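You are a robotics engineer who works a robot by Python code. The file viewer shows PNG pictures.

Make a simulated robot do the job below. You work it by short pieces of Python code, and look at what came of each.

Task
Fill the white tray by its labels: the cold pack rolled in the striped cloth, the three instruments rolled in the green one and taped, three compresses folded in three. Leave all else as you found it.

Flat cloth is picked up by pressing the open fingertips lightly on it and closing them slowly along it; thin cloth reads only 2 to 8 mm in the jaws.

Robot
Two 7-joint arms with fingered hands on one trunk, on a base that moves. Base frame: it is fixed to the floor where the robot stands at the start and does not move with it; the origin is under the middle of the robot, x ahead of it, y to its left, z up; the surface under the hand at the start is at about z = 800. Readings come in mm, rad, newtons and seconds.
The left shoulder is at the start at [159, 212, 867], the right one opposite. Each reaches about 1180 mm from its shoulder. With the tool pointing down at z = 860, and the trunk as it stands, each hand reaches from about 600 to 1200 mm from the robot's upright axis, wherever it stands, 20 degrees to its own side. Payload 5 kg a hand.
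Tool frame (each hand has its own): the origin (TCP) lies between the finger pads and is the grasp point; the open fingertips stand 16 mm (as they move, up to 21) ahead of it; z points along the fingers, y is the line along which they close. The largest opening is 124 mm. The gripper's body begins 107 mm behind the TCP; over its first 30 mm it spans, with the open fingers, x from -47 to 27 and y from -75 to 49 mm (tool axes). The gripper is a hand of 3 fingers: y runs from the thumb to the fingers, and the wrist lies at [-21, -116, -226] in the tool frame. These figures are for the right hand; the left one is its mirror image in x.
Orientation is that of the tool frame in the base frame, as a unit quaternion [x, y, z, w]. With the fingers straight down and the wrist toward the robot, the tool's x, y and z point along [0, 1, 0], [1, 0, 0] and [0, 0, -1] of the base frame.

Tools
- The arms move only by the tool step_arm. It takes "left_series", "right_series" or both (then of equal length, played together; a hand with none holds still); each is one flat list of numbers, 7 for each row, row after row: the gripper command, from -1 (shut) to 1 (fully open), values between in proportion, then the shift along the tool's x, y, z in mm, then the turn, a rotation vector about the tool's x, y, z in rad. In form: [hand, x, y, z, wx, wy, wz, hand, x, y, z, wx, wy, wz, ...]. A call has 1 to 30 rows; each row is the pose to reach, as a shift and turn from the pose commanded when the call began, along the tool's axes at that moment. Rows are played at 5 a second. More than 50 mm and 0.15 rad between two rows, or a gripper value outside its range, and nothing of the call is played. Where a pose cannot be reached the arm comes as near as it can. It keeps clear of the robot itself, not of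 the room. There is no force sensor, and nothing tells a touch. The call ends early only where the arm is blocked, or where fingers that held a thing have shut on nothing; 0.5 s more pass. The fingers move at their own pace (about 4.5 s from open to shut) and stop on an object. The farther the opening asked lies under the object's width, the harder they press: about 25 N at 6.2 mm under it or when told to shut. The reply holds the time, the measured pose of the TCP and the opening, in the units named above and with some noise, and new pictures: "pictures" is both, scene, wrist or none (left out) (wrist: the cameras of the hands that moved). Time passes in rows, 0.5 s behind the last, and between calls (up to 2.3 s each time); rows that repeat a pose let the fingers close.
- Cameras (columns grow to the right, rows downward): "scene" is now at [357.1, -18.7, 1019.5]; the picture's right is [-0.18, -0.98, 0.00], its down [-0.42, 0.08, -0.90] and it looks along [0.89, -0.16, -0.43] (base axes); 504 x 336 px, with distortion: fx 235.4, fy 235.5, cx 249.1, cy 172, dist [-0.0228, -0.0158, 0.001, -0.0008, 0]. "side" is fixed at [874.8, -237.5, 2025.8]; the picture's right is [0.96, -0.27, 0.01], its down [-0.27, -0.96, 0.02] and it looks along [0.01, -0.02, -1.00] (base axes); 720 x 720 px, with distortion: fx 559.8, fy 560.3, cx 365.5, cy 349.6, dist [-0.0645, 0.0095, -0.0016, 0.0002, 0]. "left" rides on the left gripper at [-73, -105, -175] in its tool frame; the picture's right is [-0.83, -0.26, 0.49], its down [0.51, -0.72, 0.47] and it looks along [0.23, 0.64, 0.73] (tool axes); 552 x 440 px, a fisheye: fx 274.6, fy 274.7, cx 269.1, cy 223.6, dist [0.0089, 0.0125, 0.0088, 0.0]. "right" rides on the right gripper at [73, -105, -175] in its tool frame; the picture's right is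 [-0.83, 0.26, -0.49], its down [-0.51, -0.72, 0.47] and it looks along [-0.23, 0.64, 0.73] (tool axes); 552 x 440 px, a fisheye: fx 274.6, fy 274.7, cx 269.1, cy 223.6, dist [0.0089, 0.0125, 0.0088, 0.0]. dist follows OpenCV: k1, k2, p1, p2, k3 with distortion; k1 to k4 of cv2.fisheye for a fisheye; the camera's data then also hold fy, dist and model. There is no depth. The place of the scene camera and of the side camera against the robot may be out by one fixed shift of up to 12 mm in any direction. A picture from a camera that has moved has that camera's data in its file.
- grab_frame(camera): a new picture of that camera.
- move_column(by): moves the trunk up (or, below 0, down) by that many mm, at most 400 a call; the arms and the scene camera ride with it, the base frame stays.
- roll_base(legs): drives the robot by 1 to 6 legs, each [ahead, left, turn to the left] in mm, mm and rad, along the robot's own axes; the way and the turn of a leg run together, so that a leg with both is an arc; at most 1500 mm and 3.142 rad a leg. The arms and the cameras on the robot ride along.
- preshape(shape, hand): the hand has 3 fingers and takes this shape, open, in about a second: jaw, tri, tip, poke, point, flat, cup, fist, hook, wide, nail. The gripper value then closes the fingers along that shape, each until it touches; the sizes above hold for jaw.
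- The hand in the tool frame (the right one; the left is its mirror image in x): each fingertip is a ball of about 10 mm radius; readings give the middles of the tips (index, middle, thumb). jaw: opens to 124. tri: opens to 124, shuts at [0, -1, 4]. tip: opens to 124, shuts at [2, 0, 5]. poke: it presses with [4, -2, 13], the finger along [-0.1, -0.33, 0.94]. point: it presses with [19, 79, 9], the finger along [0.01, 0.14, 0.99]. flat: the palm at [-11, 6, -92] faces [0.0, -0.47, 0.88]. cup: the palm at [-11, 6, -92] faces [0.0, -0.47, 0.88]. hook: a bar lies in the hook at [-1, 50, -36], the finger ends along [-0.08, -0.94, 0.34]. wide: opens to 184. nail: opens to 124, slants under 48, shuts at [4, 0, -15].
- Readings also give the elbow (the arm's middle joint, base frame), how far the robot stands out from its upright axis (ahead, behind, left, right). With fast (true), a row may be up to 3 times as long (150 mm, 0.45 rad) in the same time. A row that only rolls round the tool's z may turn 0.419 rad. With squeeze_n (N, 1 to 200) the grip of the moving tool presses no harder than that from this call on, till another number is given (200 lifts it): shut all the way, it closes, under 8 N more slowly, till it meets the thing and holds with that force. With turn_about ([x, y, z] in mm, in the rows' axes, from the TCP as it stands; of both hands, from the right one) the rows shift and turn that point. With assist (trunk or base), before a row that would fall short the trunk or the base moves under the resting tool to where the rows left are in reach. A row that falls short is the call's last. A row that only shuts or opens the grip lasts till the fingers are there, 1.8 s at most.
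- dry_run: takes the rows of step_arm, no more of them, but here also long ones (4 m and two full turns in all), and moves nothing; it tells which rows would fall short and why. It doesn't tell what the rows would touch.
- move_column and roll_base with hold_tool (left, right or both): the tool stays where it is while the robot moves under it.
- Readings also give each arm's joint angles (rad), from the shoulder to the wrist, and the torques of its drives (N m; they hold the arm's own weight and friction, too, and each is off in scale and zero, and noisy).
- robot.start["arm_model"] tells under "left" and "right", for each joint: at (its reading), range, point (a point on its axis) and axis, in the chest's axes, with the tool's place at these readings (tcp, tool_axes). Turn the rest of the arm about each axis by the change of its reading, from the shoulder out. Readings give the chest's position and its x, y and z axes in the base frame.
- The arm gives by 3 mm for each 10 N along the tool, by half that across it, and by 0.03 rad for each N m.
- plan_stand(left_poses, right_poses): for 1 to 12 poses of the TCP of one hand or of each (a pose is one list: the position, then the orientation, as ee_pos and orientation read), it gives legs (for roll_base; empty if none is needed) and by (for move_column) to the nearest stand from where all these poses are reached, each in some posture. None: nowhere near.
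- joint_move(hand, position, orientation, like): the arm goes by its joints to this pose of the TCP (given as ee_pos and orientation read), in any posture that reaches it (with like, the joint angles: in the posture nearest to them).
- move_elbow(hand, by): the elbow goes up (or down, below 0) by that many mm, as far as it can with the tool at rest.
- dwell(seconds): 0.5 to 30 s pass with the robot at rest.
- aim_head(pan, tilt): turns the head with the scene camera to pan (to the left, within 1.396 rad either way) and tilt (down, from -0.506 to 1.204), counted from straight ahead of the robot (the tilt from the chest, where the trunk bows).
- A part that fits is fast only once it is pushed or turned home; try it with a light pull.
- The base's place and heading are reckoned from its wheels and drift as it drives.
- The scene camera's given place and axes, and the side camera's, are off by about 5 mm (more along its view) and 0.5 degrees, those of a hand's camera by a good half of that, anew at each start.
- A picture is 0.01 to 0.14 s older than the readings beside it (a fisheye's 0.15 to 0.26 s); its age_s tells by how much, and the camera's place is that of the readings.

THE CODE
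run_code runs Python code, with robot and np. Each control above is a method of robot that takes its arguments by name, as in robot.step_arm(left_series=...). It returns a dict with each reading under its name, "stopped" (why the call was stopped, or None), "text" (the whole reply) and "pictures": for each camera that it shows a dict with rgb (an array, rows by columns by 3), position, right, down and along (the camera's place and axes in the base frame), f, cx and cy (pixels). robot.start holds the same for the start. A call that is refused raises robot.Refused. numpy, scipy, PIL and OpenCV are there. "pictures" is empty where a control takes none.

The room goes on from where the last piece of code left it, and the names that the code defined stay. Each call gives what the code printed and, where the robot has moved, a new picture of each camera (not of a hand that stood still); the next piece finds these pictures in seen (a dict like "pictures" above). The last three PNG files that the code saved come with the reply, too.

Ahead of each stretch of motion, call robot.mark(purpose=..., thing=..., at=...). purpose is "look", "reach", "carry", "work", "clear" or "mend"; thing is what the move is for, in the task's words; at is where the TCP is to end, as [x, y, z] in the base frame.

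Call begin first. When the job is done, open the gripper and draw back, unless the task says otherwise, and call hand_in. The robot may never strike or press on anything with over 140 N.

Request:
begin()

```text
The code runs in /workdir/runs/start0.
t: 0.0
left_ee_pos: [740.9, 81.8, 1078.8]
left_orientation: [0.706, 0.708, -0.001, 0.002]
left_opening: 123.9
left_shape: jaw
left_fingertips: [[-9.3, 71.3, 4.2], [15.8, 71.2, 5.2], [-0.5, -70.8, 2.2]]
left_joint angles: [2.838, 0.611, -1.164, 1.742, 1.459, -1.883, 1.086]
left_joint torques: [35.08, -4.43, 13.14, -5.38, -0.98, 0.76, -0.05]
left_elbow: [522.0, 459.0, 1059.8]
right_ee_pos: [580.6, -385.0, 1043.1]
right_orientation: [0.707, 0.707, 0.004, 0.002]
right_opening: 123.9
right_shape: jaw
right_fingertips: [[9.7, 70.5, 3.5], [-16.0, 72.3, 5.1], [0.1, -71.8, 2.3]]
right_joint angles: [2.843, 1.306, -1.042, 2.051, -1.452, 1.894, -2.389]
right_joint torques: [16.93, -10.99, 11.97, -7.46, -0.7, -1.26, -0.22]
right_elbow: [289.8, -665.0, 952.0]
trunk travel left (down, up): [-70.0, 494.0]
robot x, y, heading: [3.8, -2.2, 0.002]
stands out: [830.0, 300.0, 550.0, 750.0]
chest position: [144.6, -0.1, 881.5]
chest axes: [[0.6867, 0.0, -0.727], [0.0, 1.0, 0.0], [0.727, 0.0, 0.6867]]
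head pan, tilt: [-0.176, 0.443]
at 0 s; pictures: scene, right, left, side
```

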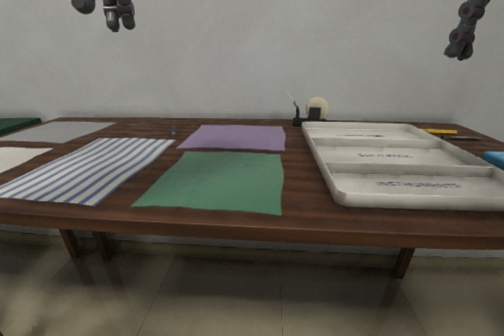

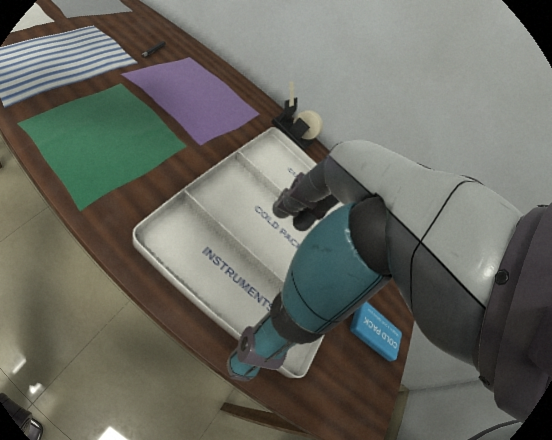

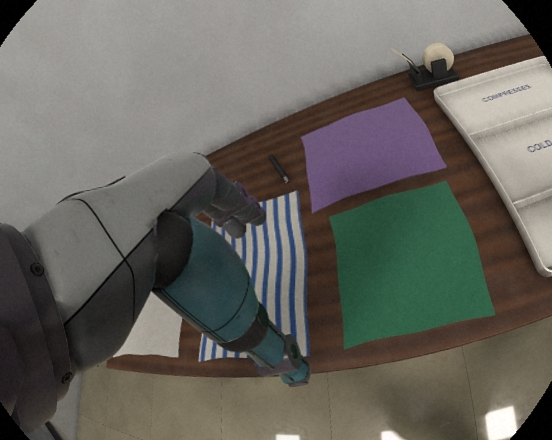

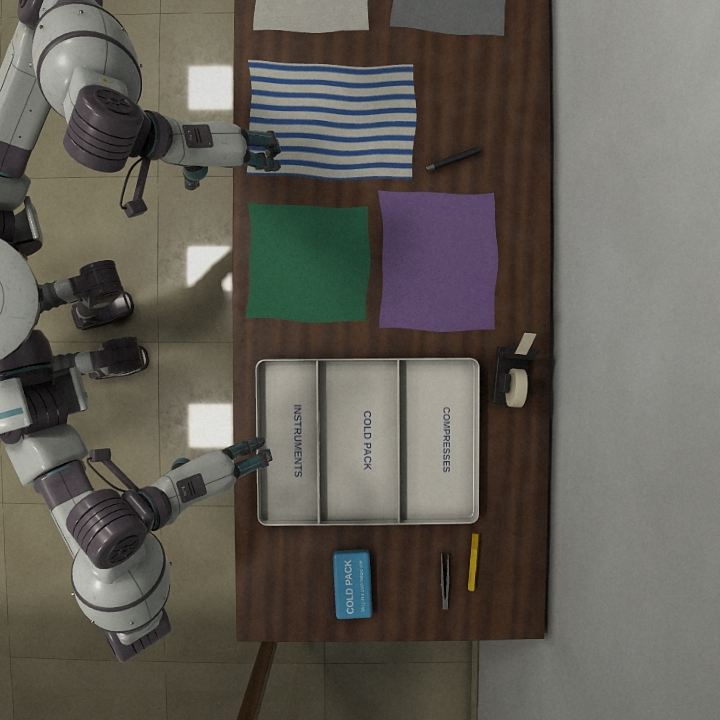

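```python
import cv2, json
from PIL import Image
print(robot.start.keys())
for k,v in robot.start.items():
    if k not in ('pictures',): print(k, v)
for k,p in robot.start['pictures'].items():
    print(k, {a:b for a,b in p.items() if a!='rgb'})
def save(rgb,name,box=None,s=2):
    im=Image.fromarray(rgb)
    if box: im=im.crop(box)
    im=im.resize((int(im.width*s),int(im.height*s)),Image.LANCZOS); im.save(name)
P=robot.start['pictures']
save(P['side']['rgb'],'a.png',(220,0,580,360),3.5)
save(P['side']['rgb'],'b.png',(220,310,580,670),3.5)
save(P['scene']['rgb'],'c.png',None,3)
```

```text
dict_keys(['stopped', 'text', 't', 'left_ee_pos', 'left_orientation', 'left_opening', 'left_shape', 'left_fingertips', 'left_joint angles', 'left_joint torques', 'left_elbow', 'right_ee_pos', 'right_orientation', 'right_opening', 'right_shape', 'right_fingertips', 'right_joint angles', 'right_joint torques', 'right_elbow', 'trunk travel left (down, up)', 'robot x, y, heading', 'stands out', 'chest position', 'chest axes', 'head pan, tilt', 'pictures', 'arm_model'])
stopped None
text t: 0.0
left_ee_pos: [740.9, 81.8, 1078.8]
left_orientation: [0.706, 0.708, -0.001, 0.002]
left_opening: 123.9
left_shape: jaw
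left_fingertips: [[-9.3, 71.3, 4.2], [15.8, 71.2, 5.2], [-0.5, -70.8, 2.2]]
left_joint angles: [2.838, 0.611, -1.164, 1.742, 1.459, -1.883, 1.086]
left_joint torques: [35.08, -4.43, 13.14, -5.38, -0.98, 0.76, -0.05]
left_elbow: [522.0, 459.0, 1059.8]
right_ee_pos: [580.6, -385.0, 1043.1]
right_orientation: [0.707, 0.707, 0.004, 0.002]
right_opening: 123.9
right_shape: jaw
right_fingertips: [[9.7, 70.5, 3.5], [-16.0, 72.3, 5.1], [0.1, -71.8, 2.3]]
right_joint angles: [2.843, 1.306, -1.042, 2.051, -1.452, 1.894, -2.389]
right_joint torques: [16.93, -10.99, 11.97, -7.46, -0.7, -1.26, -0.22]
right_elbow: [289.8, -665.0, 952.0]
trunk travel left (down, up): [-70.0, 494.0]
robot x, y, heading: [3.8, -2.2, 0.002]
stands out: [830.0, 300.0, 550.0, 750.0]
chest position: [144.6, -0.1, 881.5]
chest axes: [[0.6867, 0.0, -0.727], [0.0, 1.0, 0.0], [0.727, 0.0, 0.6867]]
head pan, tilt: [-0.176, 0.443]
t 0.0
left_ee_pos [740.9, 81.8, 1078.8]
left_orientation [0.706, 0.708, -0.001, 0.002]
left_opening 123.9
left_shape jaw
left_fingertips [[-9.3, 71.3, 4.2], [15.8, 71.2, 5.2], [-0.5, -70.8, 2.2]]
left_joint angles [2.838, 0.611, -1.164, 1.742, 1.459, -1.883, 1.086]
left_joint torques [35.08, -4.43, 13.14, -5.38, -0.98, 0.76, -0.05]
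left_elbow [522.0, 459.0, 1059.8]
right_ee_pos [580.6, -385.0, 1043.1]
right_orientation [0.707, 0.707, 0.004, 0.002]
right_opening 123.9
right_shape jaw
right_fingertips [[9.7, 70.5, 3.5], [-16.0, 72.3, 5.1], [0.1, -71.8, 2.3]]
right_joint angles [2.843, 1.306, -1.042, 2.051, -1.452, 1.894, -2.389]
right_joint torques [16.93, -10.99, 11.97, -7.46, -0.7, -1.26, -0.22]
right_elbow [289.8, -665.0, 952.0]
trunk travel left (down, up) [-70.0, 494.0]
robot x, y, heading [3.8, -2.2, 0.002]
stands out [830.0, 300.0, 550.0, 750.0]
chest position [144.6, -0.1, 881.5]
chest axes [[0.6867, 0.0, -0.727], [0.0, 1.0, 0.0], [0.727, 0.0, 0.6867]]
head pan, tilt [-0.176, 0.443]
arm_model {'left': {'at': [2.83773, 0.61017, -1.16361, 1.74236, 1.45822, -1.88408, 1.08577], 'range': [[-1.15192, 2.96706], [-0.40143, 2.56563], [-2.56563, 2.56563], [0.03491, 2.51327], [-2.86234, 2.86234], [-2.00713, 2.00713], [-3.00197, 3.00197]], 'point': [[20.0, 127.9, 0.0], [20.0, 211.7, 0.0], [55.2, 294.0, 112.2], [129.4, 458.8, 396.4], [100.2, 355.8, 495.4], [22.4, 103.8, 638.9], [77.0, 103.7, 632.9]], 'axis': [[0.0, -1.0, 0.0], [-0.9542, 0.0, 0.2993], [-0.2453, -0.5729, -0.782], [0.9441, -0.3245, -0.0583], [0.259, 0.8394, -0.4778], [-0.0968, -0.4697, -0.8775], [-0.9941, 0.0016, 0.1088]], 'slides': [False, False, False, False, False, False, False], 'tcp': [265.9, 81.9, 568.8], 'tool_axes': [[0.0012, 1.0, -0.004], [0.6851, 0.0021, 0.7284], [0.7284, -0.0036, -0.6851]]}, 'right': {'at': [2.84349, 1.30603, -1.04161, 2.05059, -1.45281, 1.89368, -2.38901], 'range': [[-1.15192, 2.96706], [-0.40143, 2.56563], [-2.56563, 2.56563], [0.03491, 2.51327], [-2.86234, 2.86234], [-2.00713, 2.00713], [-3.00197, 3.00197]], 'point': [[20.0, -128.0, 0.0], [20.0, -211.7, 0.0], [31.0, -350.3, 35.9], [48.2, -665.4, 153.6], [11.9,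 -601.1, 279.3], [-62.1, -407.1, 496.3], [-7.3, -406.9, 490.6]], 'axis': [[0.0, -1.0, 0.0], [0.9559, 0.0, -0.2937], [0.0769, -0.9652, 0.2501], [-0.9683, -0.1321, -0.2121], [-0.2464, 0.6459, 0.7226], [-0.0728, 0.7311, -0.6784], [0.9947, 0.0034, -0.103]], 'slides': [False, False, False, False, False, False, False], 'tcp': [181.9, -384.8, 427.6], 'tool_axes': [[-0.0032, 1.0, 0.0021], [0.6809, 0.0007, 0.7324], [0.7324, 0.0038, -0.6809]]}}
scene {'position': array([ 357.1,  -18.7, 1019.5]), 'right': array([-0.1761, -0.9844,  0.    ]), 'down': array([-0.4221,  0.0755, -0.9034]), 'along': array([ 0.8893, -0.1591, -0.4288]), 'f': 235.4, 'cx': 249.1, 'cy': 172.0, 'fy': 235.5, 'dist': array([-0.0228, -0.0158,  0.001 , -0.0008,  0.    ]), 'model': 'radial', 'age_s': 0.028}
right {'position': array([ 473.7, -312.9, 1217.8]), 'right': array([ 0.2579, -0.8311,  0.4926]), 'down': array([-0.7168, -0.5065, -0.4792]), 'along': array([ 0.6478, -0.2295, -0.7264]), 'f': 274.6, 'cx': 269.1, 'cy': 223.6, 'fy': 274.7, 'dist': array([0.0089, 0.0125, 0.0088, 0.    ]), 'model': 'fisheye', 'age_s': 0.235}
left {'position': array([ 635.8,    9.1, 1255. ]), 'right': array([-0.2583, -0.8333, -0.4889]), 'down': array([-0.7211,  0.503 , -0.4763]), 'along': array([ 0.6429,  0.2295, -0.7309]), 'f': 274.6, 'cx': 269.1, 'cy': 223.6, 'fy': 274.7, 'dist': array([0.0089, 0.0125, 0.0088, 0.    ]), 'model': 'fisheye', 'age_s': 0.206}
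side {'position': array([ 874.8, -237.5, 2025.8]), 'right': array([ 0.9634, -0.2677,  0.0108]), 'down': array([-0.2679, -0.9633,  0.0179]), 'along': array([ 0.0056, -0.0201, -0.9998]), 'f': 559.8, 'cx': 365.5, 'cy': 349.6, 'fy': 560.3, 'dist': array([-0.0645,  0.0095, -0.0016,  0.0002,  0.    ]), 'model': 'radial', 'age_s': 0.099}
at 0 s; pictures: a.png, b.png, c.png
```

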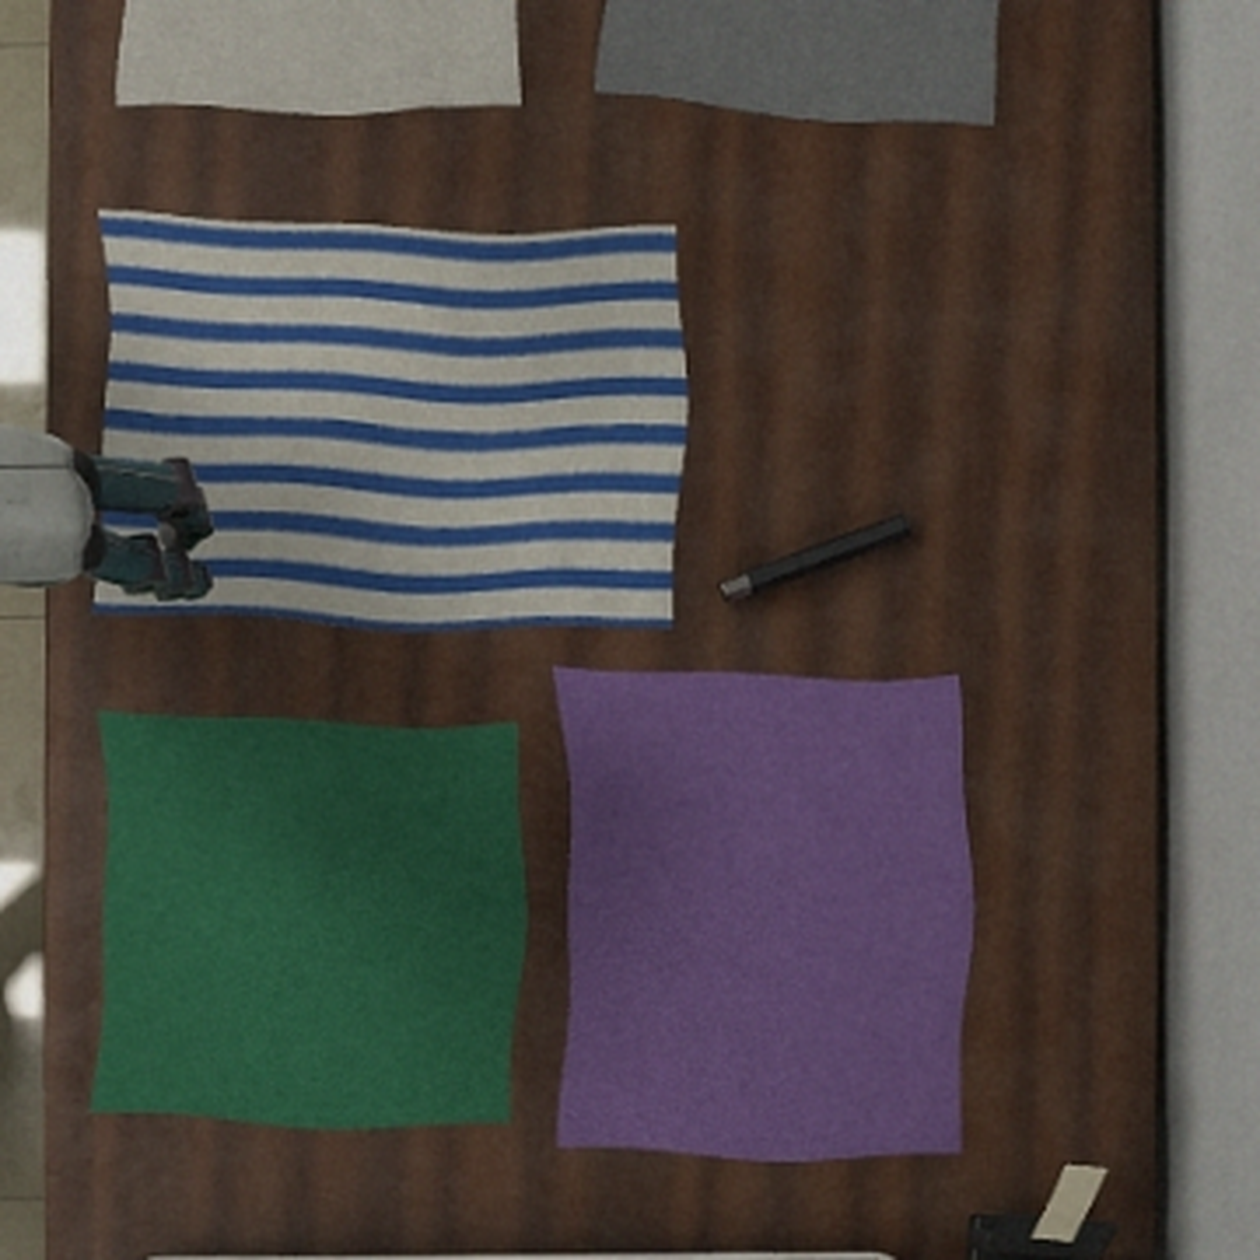

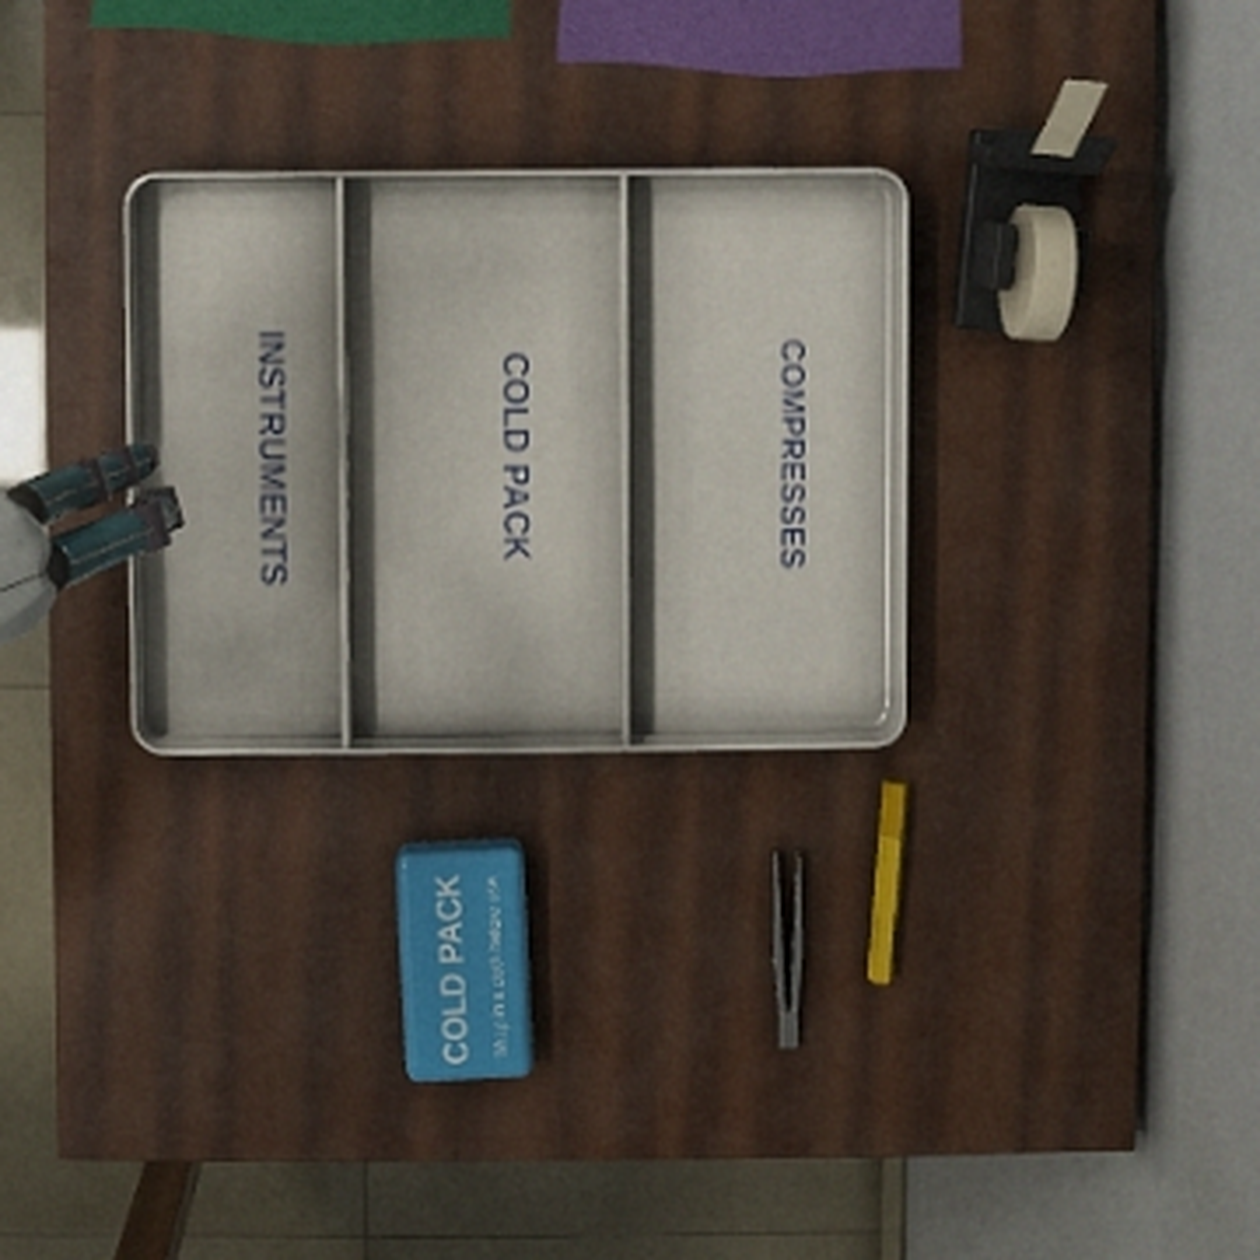

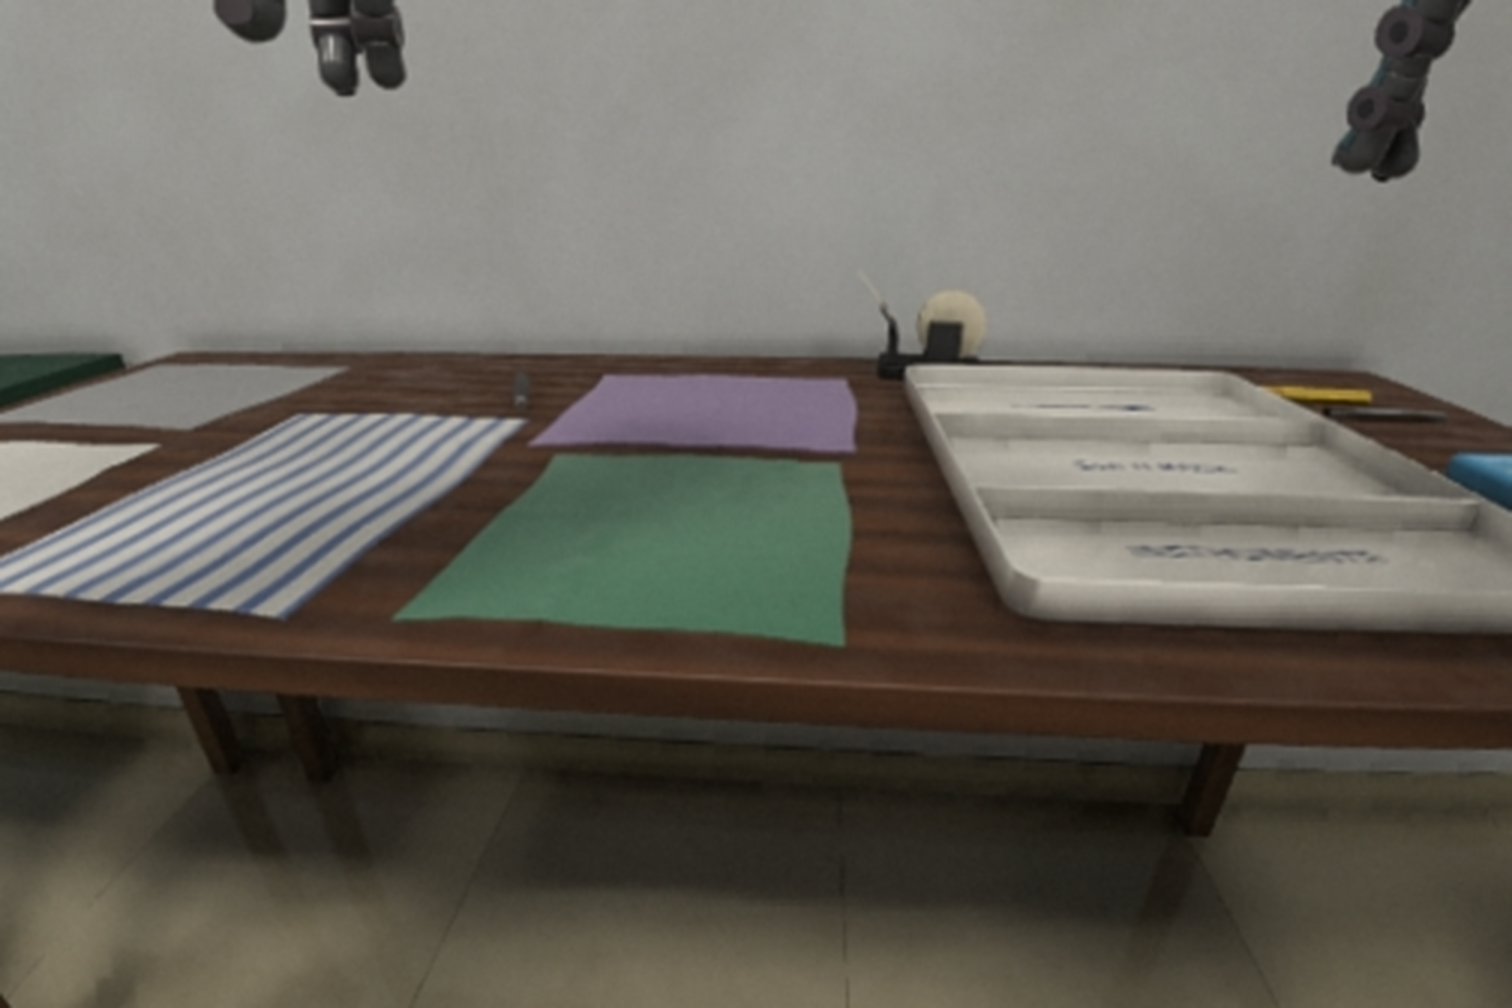

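```python
robot.mark(purpose="look", thing="compresses at the table's left end", at=[740.9,81.8,1078.8])
r=robot.aim_head(pan=0.55, tilt=0.40)
print(r['text'])
L0=r['pictures']['scene']
print({a:b for a,b in L0.items() if a!='rgb'})
save(L0['rgb'],'c.png',None,3)
```

```text
t: 1.5
left_ee_pos: [740.9, 81.8, 1078.8]
left_orientation: [0.706, 0.708, -0.001, 0.002]
left_opening: 123.9
left_shape: jaw
left_fingertips: [[-9.3, 71.3, 4.2], [15.8, 71.2, 5.2], [-0.5, -70.8, 2.2]]
left_joint angles: [2.838, 0.611, -1.164, 1.742, 1.459, -1.883, 1.086]
left_joint torques: [35.06, -4.0, 13.07, -5.16, -0.98, 0.76, -0.07]
left_elbow: [522.0, 459.0, 1059.8]
right_ee_pos: [580.6, -385.0, 1043.1]
right_orientation: [0.707, 0.707, 0.004, 0.002]
right_opening: 123.9
right_shape: jaw
right_fingertips: [[9.7, 70.5, 3.5], [-16.0, 72.3, 5.1], [0.1, -71.8, 2.3]]
right_joint angles: [2.843, 1.306, -1.042, 2.051, -1.452, 1.894, -2.389]
right_joint torques: [17.23, -10.62, 11.97, -7.31, -0.68, -1.29, -0.24]
right_elbow: [289.8, -665.0, 952.0]
trunk travel left (down, up): [-70.0, 494.0]
robot x, y, heading: [3.8, -2.2, 0.002]
stands out: [830.0, 300.0, 550.0, 750.0]
chest position: [144.6, -0.1, 881.5]
chest axes: [[0.6867, 0.0, -0.727], [0.0, 1.0, 0.0], [0.727, 0.0, 0.6867]]
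head pan, tilt: [0.55, 0.401]
{'position': array([ 343.8,   55.9, 1024.1]), 'right': array([ 0.5228, -0.8524,  0.    ]), 'down': array([-0.3326, -0.204 , -0.9208]), 'along': array([ 0.7849,  0.4814, -0.3901]), 'f': 235.4, 'cx': 249.1, 'cy': 172.0, 'fy': 235.5, 'dist': array([-0.0228, -0.0158,  0.001 , -0.0008,  0.    ]), 'model': 'radial', 'age_s': 0.039}
at 1 s; pictures: scene, side, c.png
```

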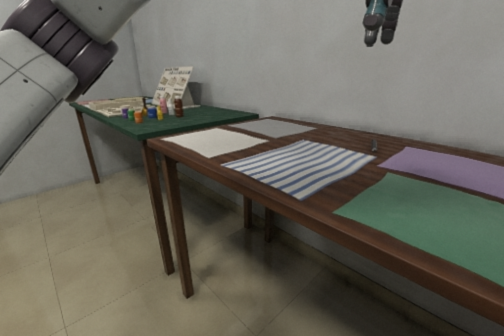

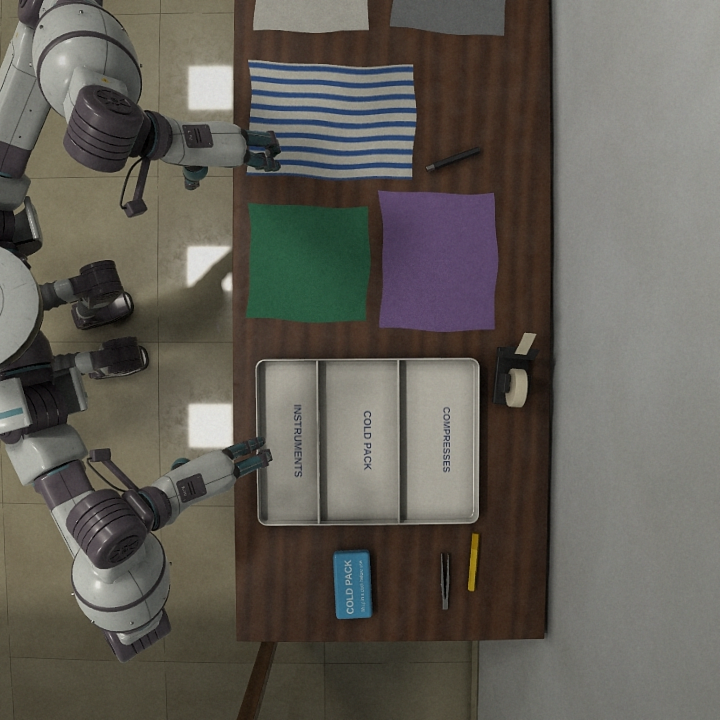

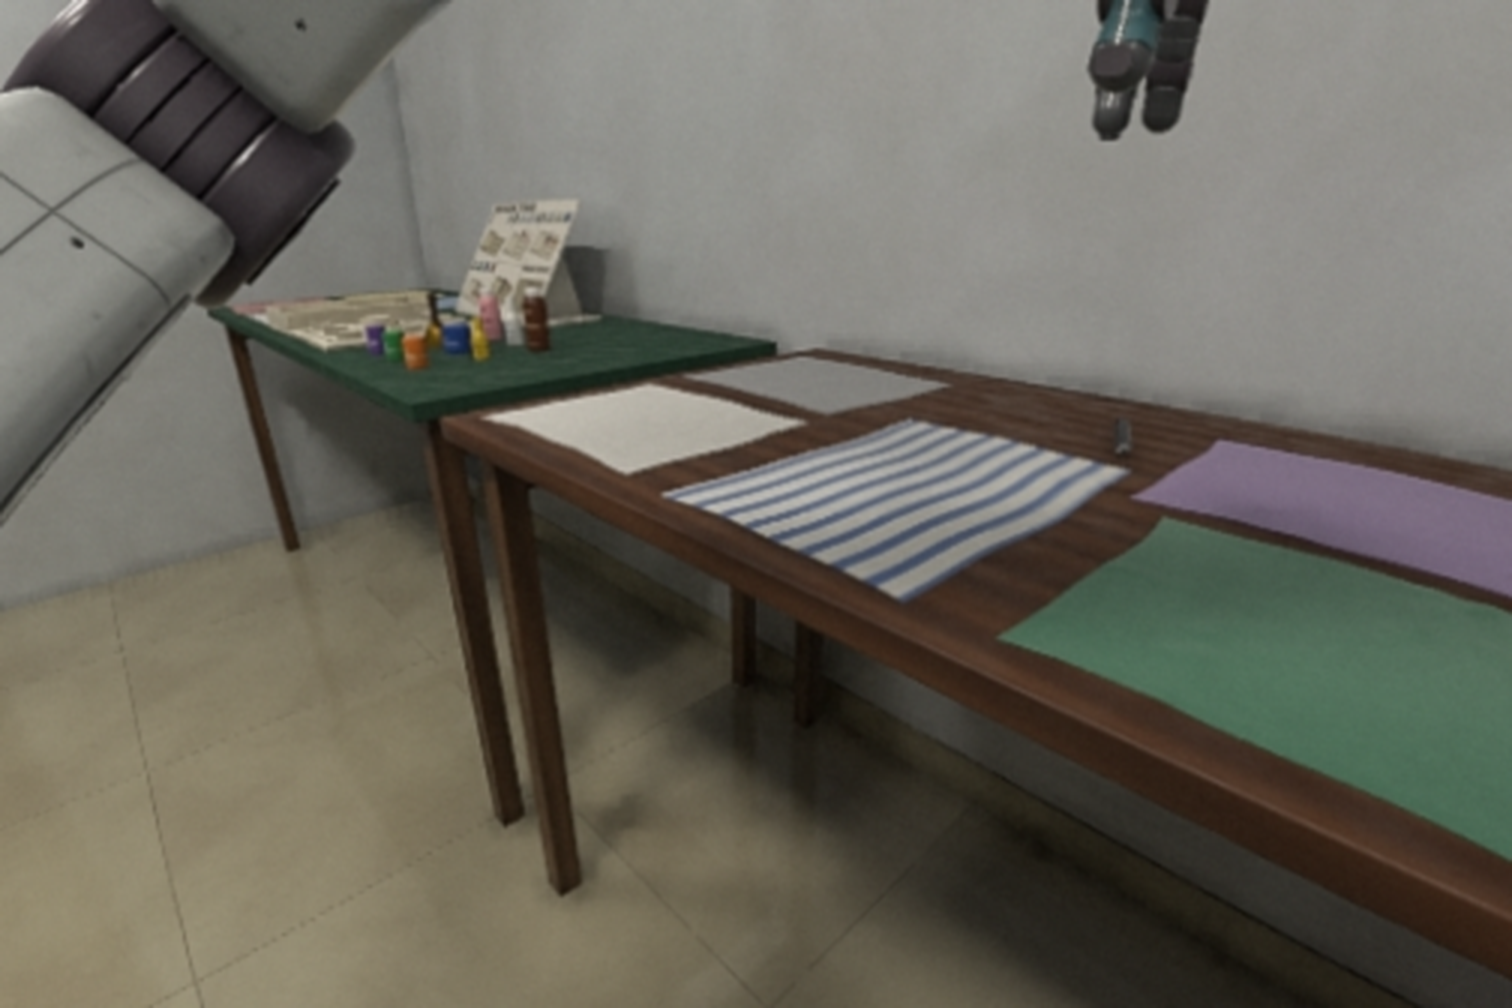

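```python
from scipy.spatial.transform import Rotation as Rot, Slerp
def Kof(p): return np.array([[p['f'],0,p['cx']],[0,p.get('fy',p['f']),p['cy']],[0,0,1.]])
def Rof(p):
    R=np.array([p['right'],p['down'],p['along']],float); U,_,Vt=np.linalg.svd(R); return U@Vt
def proj(p,X):
    X=np.atleast_2d(np.array(X,float)); C=(X-p['position'])@Rof(p).T
    d=np.array(p['dist'],float)
    if p['model']=='fisheye':
        rr=np.hypot(C[:,0],C[:,1]); th=np.arctan2(rr,C[:,2]); t2=th*th
        td=th*(1+d[0]*t2+d[1]*t2**2+d[2]*t2**3+d[3]*t2**4); s=td/np.maximum(rr,1e-9)
        x=C[:,0]*s;y=C[:,1]*s
        bad=th>1.5
    else:
        x0=C[:,0]/C[:,2];y0=C[:,1]/C[:,2];r2=x0*x0+y0*y0
        k=1+d[0]*r2+d[1]*r2**2+d[4]*r2**3
        x=x0*k+2*d[2]*x0*y0+d[3]*(r2+2*x0*x0); y=y0*k+d[2]*(r2+2*y0*y0)+2*d[3]*x0*y0
        bad=(C[:,2]<=0)|(r2>2.4)
    o=np.stack([x*p['f']+p['cx'],y*p['fy']+p['cy']],1); o[bad]=-1e4
    return o
def ray(p,px):
    px=np.atleast_2d(np.array(px,float)).reshape(-1,1,2)
    if p['model']=='fisheye': n=cv2.fisheye.undistortPoints(px,Kof(p),np.array(p['dist'],float)[:4])
    else: n=cv2.undistortPointsIter(px,Kof(p),np.array(p['dist'],float),None,None,(3,50,1e-9))
    n=n.reshape(-1,2); D=np.c_[n,np.ones(len(n))]@Rof(p); return D/np.linalg.norm(D,axis=1)[:,None]
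def unp(p,px,z):
    D=ray(p,px); t=(z-p['position'][2])/D[:,2]; return p['position']+D*t[:,None]
def tri(obs):
    A=np.zeros((3,3));b=np.zeros(3)
    for p,px in obs:
        d=ray(p,px)[0];M=np.eye(3)-np.outer(d,d);A+=M;b+=M@p['position']
    X=np.linalg.solve(A,b); return X,[np.round(proj(p,X)[0]-px,1) for p,px in obs]
np.set_printoptions(precision=1,suppress=True,linewidth=150)
S=P['side']
print('edge',unp(S,[(234,10),(233,300),(237,638),(545,637),(552,300),(550,10)],800))
# green corners
def A(x,y,ox=220,oy=0,s=3.5): return ((x+0.5)/s-0.5+ox,(y+0.5)/s-0.5+oy)
def C3(x,y): return ((x+.5)/3-.5,(y+.5)/3-.5)
gs=[A(99,712),A(518,723),A(510,1122),A(92,1110)]
gsc=[C3(394,619),C3(554,456),C3(840,463),C3(845,645)]
gl=[(344,348),(329,217),(447,181),(495,315)]
gr=[(19,123),(121,84),(187,146),(81,209)]
for i in range(4):
    print(tri([(S,gs[i]),(P['scene'],gsc[i])]), tri([(P['left'],gl[i]),(P['right'],gr[i])]), tri([(S,gs[i]),(P['scene'],gsc[i]),(P['left'],gl[i]),(P['right'],gr[i])]))
```

```text
edge [[  801.9   539.5   800. ]
 [  631.1   -80.    800. ]
 [  428.1  -811.4   800. ]
 [ 1100.  -1002.1   800. ]
 [ 1308.1  -267.3   800. ]
 [ 1482.    357.5   800. ]]
(array([718.9, 117.4, 798.3]), [array([-0.3, -0.6]), array([1. , 0.1])]) (array([720.4,  99.4, 811.1]), [array([ 0.2, -1.7]), array([-1.4,  0.5])]) (array([721.9, 111.5, 799.6]), [array([1.6, 1.5]), array([ 4.9, -1.9]), array([-5.,  1.]), array([-3.5,  1.9])])
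(array([970.2,  43.4, 798. ]), [array([-0.6, -2. ]), array([1.7, 0.2])]) (array([962.1,  24.6, 813.9]), [array([-0.1, -2.2]), array([-1.6,  0.9])]) (array([971.5,  36.1, 801.2]), [array([1. , 0.7]), array([ 4.4, -1.2]), array([-4.8,  0.5]), array([-3.4,  1.7])])
(array([ 899.3, -197.9,  802.1]), [array([ 0.1, -1.1]), array([1. , 0.1])]) (array([ 893.6, -209.9,  812.9]), [array([-0.2, -3.2]), array([-2.4,  1.5])]) (array([ 899. , -204.1,  805.4]), [array([0.7, 1.6]), array([ 3.4, -1.2]), array([-4.2, -1.1]), array([-4.4,  1.2])])
(array([ 648.8, -122.7,  800.3]), [array([ 0. , -0.1]), array([0.2, 0. ])]) (array([ 650.6, -133.5,  808.2]), [array([-0.1, -3. ]), array([-2.4,  1.2])]) (array([ 650.9, -127.9,  801.8]), [array([1.5, 1.9]), array([ 3., -2.]), array([-4. , -0.4]), array([-4.5,  1.4])])
at 1 s; pictures: none, as the robot has not moved
```

```python
TH=np.radians(-15.5)
Uv=np.array([np.cos(TH),np.sin(TH),0]);Vv=np.array([-np.sin(TH),np.cos(TH),0]);Zv=np.array([0,0,1.])
RT=np.stack([Uv,Vv,Zv],1)
def T2B(t): return np.array(t,float)@RT.T
def B2T(b): return np.array(b,float)@RT
from PIL import ImageDraw
def ortho(p,u0,u1,v0,v1,z=800,s=1.5,name=None,grid=50,gain=1.0):
    # picture: up = +u (away from robot), right = -v
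    W=int((v1-v0)*s);H=int((u1-u0)*s)
    vv,uu=np.meshgrid(v1-(np.arange(W)+.5)/s,u1-(np.arange(H)+.5)/s)
    X=T2B(np.stack([uu.ravel(),vv.ravel(),np.full(uu.size,z)],1))
    px=proj(p,X).astype(np.float32).reshape(H,W,2)
    im=cv2.remap(p['rgb'],px[...,0],px[...,1],cv2.INTER_CUBIC)
    im=np.clip(im.astype(float)*gain,0,255).astype(np.uint8)
    I=Image.fromarray(im).convert('RGB')
    if grid:
        d=ImageDraw.Draw(I,'RGBA')
        for u in np.arange(np.ceil(u0/grid)*grid,u1,grid):
            y=(u1-u)*s; d.line([(0,y),(W,y)],fill=(255,255,0,70)); d.text((2,y),str(int(u)),fill=(255,255,0,255))
        for v in np.arange(np.ceil(v0/grid)*grid,v1,grid):
            x=(v1-v)*s; d.line([(x,0),(x,H)],fill=(255,255,0,70)); d.text((x+2,2),str(int(v)),fill=(255,255,0,255))
    if name: I.save(name)
    return I
ortho(S,600,1400,-720,100,s=1.6,name='a.png',gain=1.4)
ortho(S,600,1400,-50,800,s=1.6,name='b.png',gain=1.4)
ortho(L0,600,1400,200,1200,s=1.3,name='c.png',gain=1.2)
```

```text
at 1 s; pictures: a.png, b.png, c.png
```

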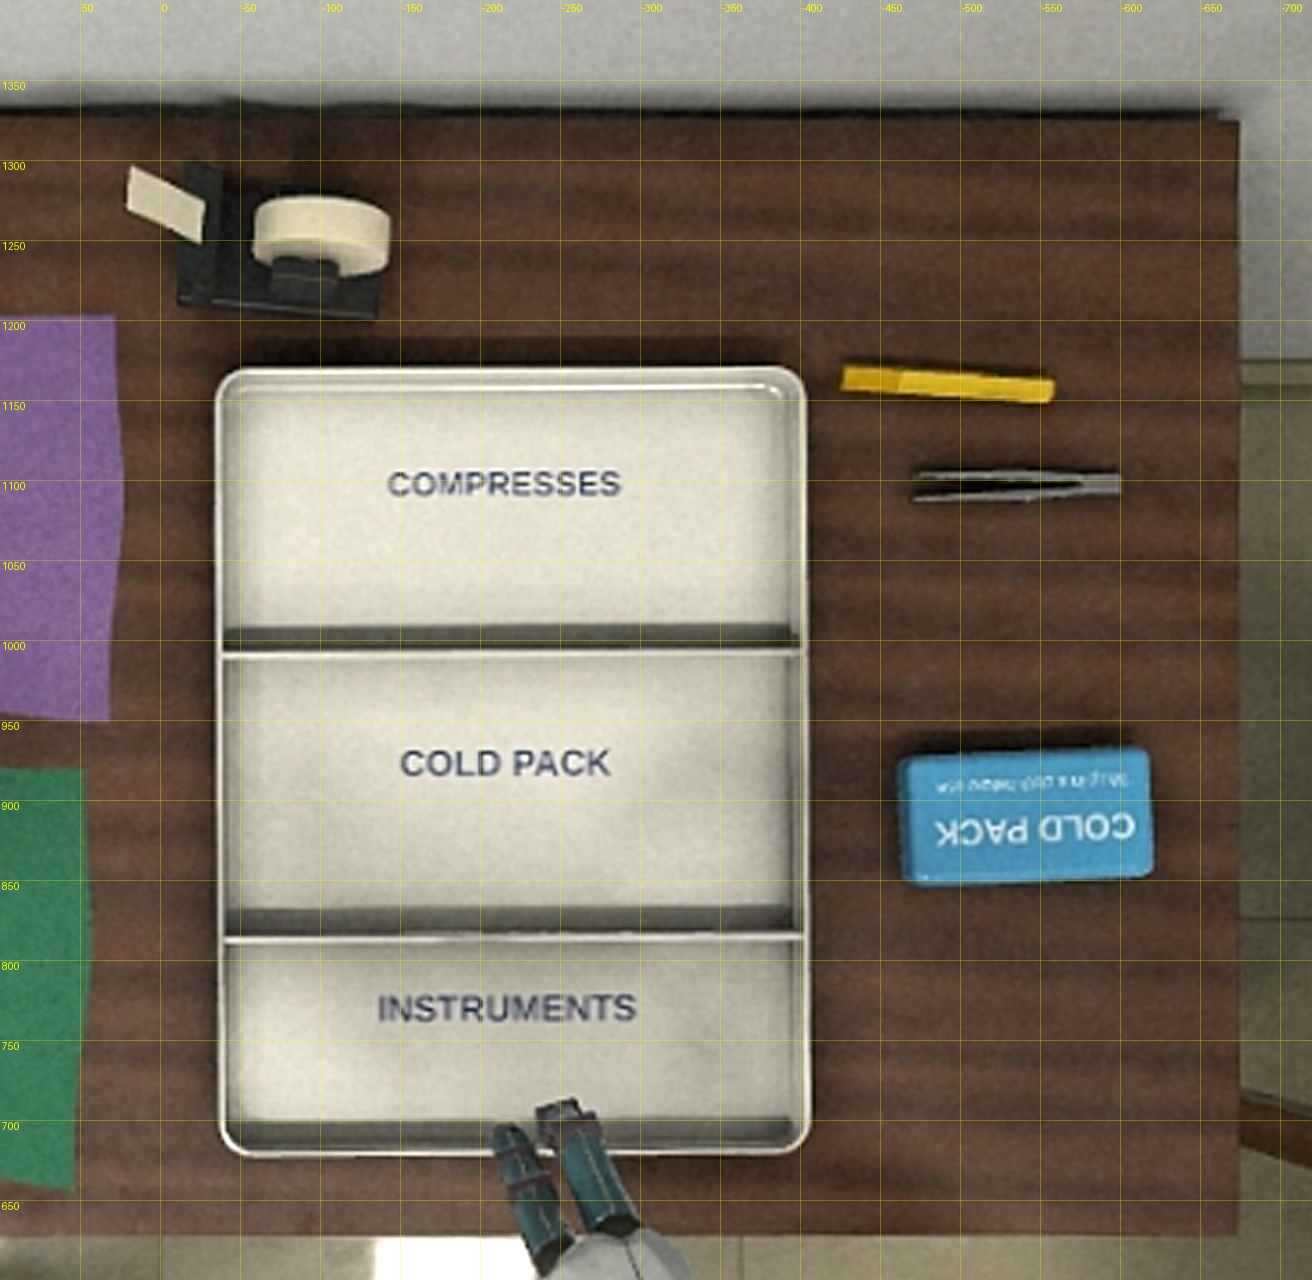

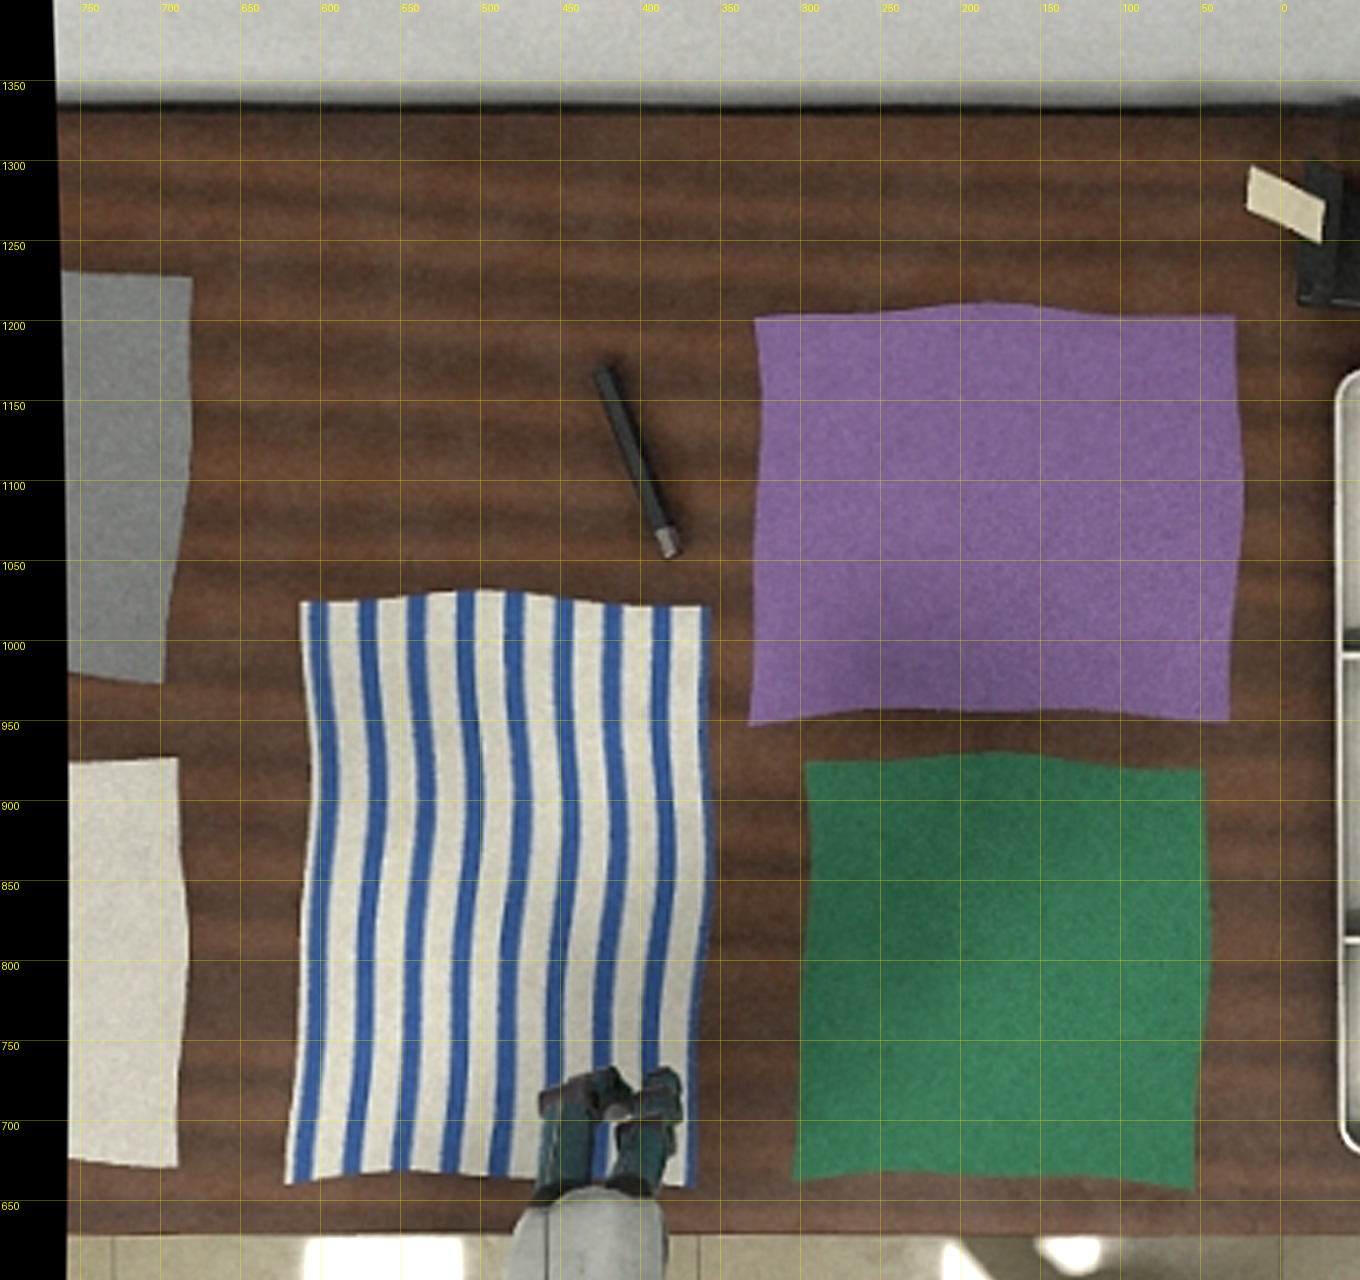

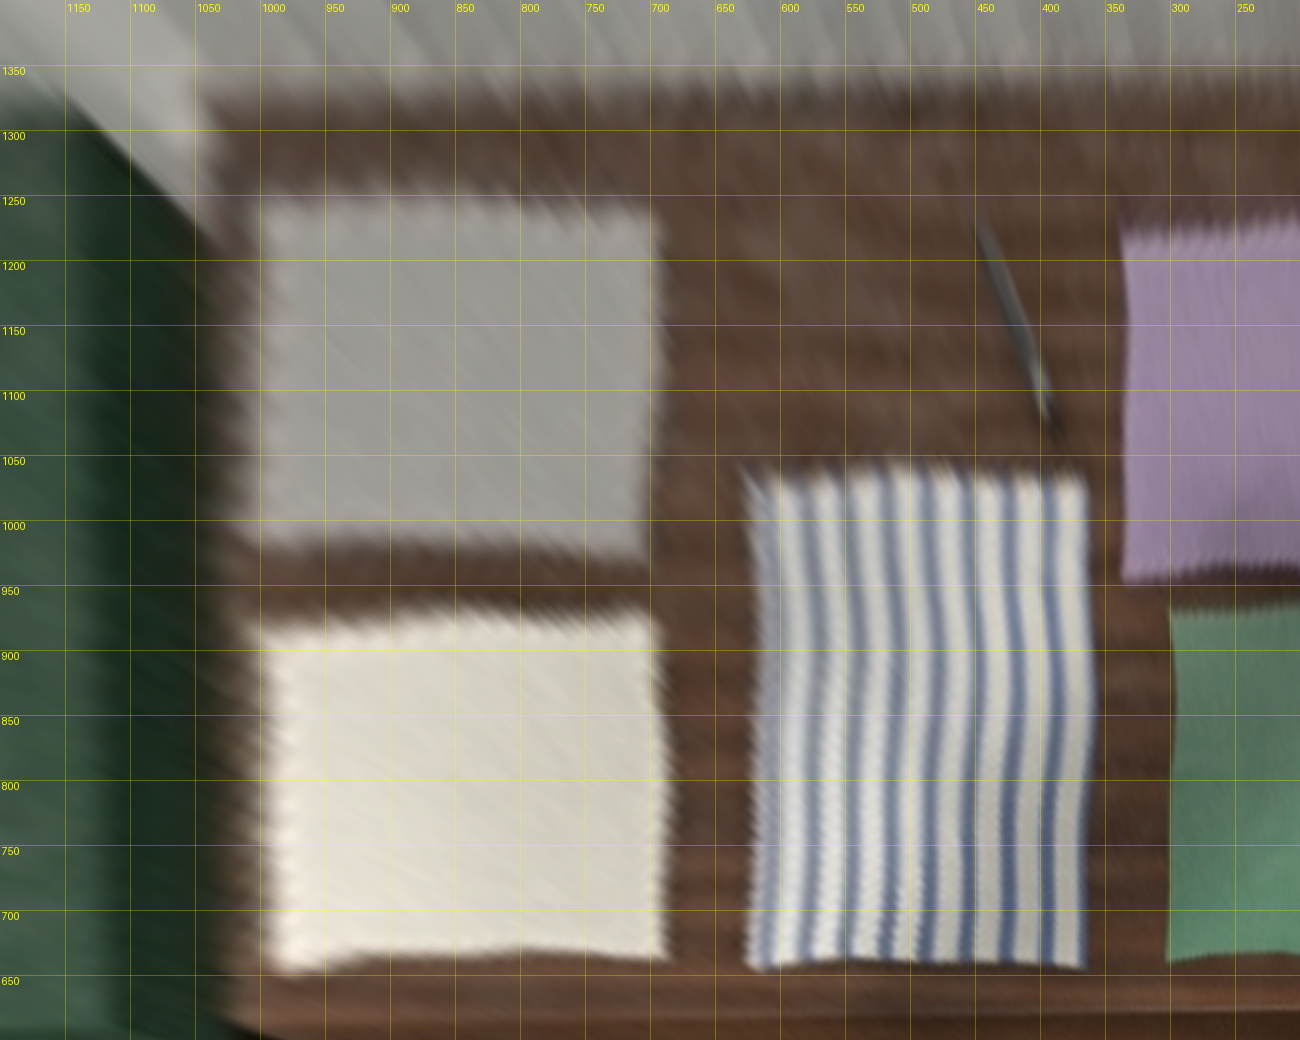

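```python
AM=robot.start['arm_model']
def rotm(a,t):
    a=np.array(a,float);a/=np.linalg.norm(a);K=np.array([[0,-a[2],a[1]],[a[2],0,-a[0]],[-a[1],a[0],0]]);return np.eye(3)+np.sin(t)*K+(1-np.cos(t))*K@K
def fk(h,q):
    m=AM[h];R=np.eye(3);t=np.zeros(3);pts=[];axs=[]
    for i in range(7):
        p=np.array(m['point'][i]);a=np.array(m['axis'][i]);pts.append(R@p+t);axs.append(R@a)
        Ri=rotm(a,q[i]-m['at'][i]);t=R@(p-Ri@p)+t;R=R@Ri
    return R@np.array(m['tcp'])+t,R@np.array(m['tool_axes']).T,np.array(pts),np.array(axs)
st=dict(robot.start)
def chest(s=None):
    s=s or st; return np.array(s['chest position']),np.array(s['chest axes']).T
for h in('left','right'):
    p,R,pts,ax=fk(h,st[h+'_joint angles']);c,Rc=chest();print(Rc@p+c,(pts@Rc.T+c))
def quatR(q): return Rot.from_quat(q).as_matrix()
def HR(yaw=0,pitch=0,roll=0):
    # table-frame tool orientation. yaw: about up (+ = fingers side turns left), pitch + = fingers point forward, roll + = fingers point left
    R0=np.array([[0,1,0],[1,0,0],[0,0,-1.]]).T
    return rotm([0,0,1],np.radians(yaw))@rotm([1,0,0],np.radians(roll))@rotm([0,1,0],-np.radians(pitch))@R0
def poseB(t,R): return list(T2B(t))+list(Rot.from_matrix(RT@R).as_quat())
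# cold pack heights / tray rim from two views
print(B2T(tri([(S,A(398,850,220,310)),(P['scene'],C3(1448,457))])[0]))
save(P['right']['rgb'],'a.png',(330,280,430,380),8)
save(P['left']['rgb'],'b.png',(370,20,490,120),8)
save(P['right']['rgb'],'c.png',(250,70,350,160),8)
for tests in [dict(right_poses=[poseB([890,-540,815],HR())]),
              dict(right_poses=[poseB([1160,-492,815],HR())]),
              dict(right_poses=[poseB([1260,0,900],HR())]),
              dict(right_poses=[poseB([670,390,815],HR()),poseB([1010,390,815],HR())],left_poses=[poseB([670,590,815],HR()),poseB([1010,590,815],HR())])]:
    print(robot.plan_stand(**tests))
```

```text
[ 740.9   82.1 1078.9] [[ 158.3  127.8  867. ]
 [ 158.3  211.6  867. ]
 [ 264.   294.   918.4]
 [ 521.4  459.  1059.6]
 [ 573.5  356.1 1148.9]
 [ 624.7  104.2 1304. ]
 [ 657.8  104.1 1260.2]]
[ 580.3 -384.7 1042.4] [[ 158.3 -128.1  867. ]
 [ 158.3 -211.8  867. ]
 [ 192.  -350.4  883.6]
 [ 289.4 -665.5  951.9]
 [ 356.  -601.1 1064.5]
 [ 463.  -407.  1267.1]
 [ 496.5 -406.8 1223.3]]
[ 865.4 -427.2  849.3]
{'stopped': None, 'text': 'legs: []\nby: 0.0', 'legs': [], 'by': 0.0, 'pictures': {}}
{'stopped': None, 'text': 'legs: [[150.0, -150.0, 0.0]]\nby: 0.0', 'legs': [[150.0, -150.0, 0.0]], 'by': 0.0, 'pictures': {}}
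{'stopped': None, 'text': 'legs: [[300.0, 0.0, 0.0]]\nby: 0.0', 'legs': [[300.0, 0.0, 0.0]], 'by': 0.0, 'pictures': {}}
{'stopped': None, 'text': 'legs: [[150.0, 150.0, 0.0]]\nby: 0.0', 'legs': [[150.0, 150.0, 0.0]], 'by': 0.0, 'pictures': {}}
at 1 s; pictures: scene, side, a.png, b.png, c.png
```

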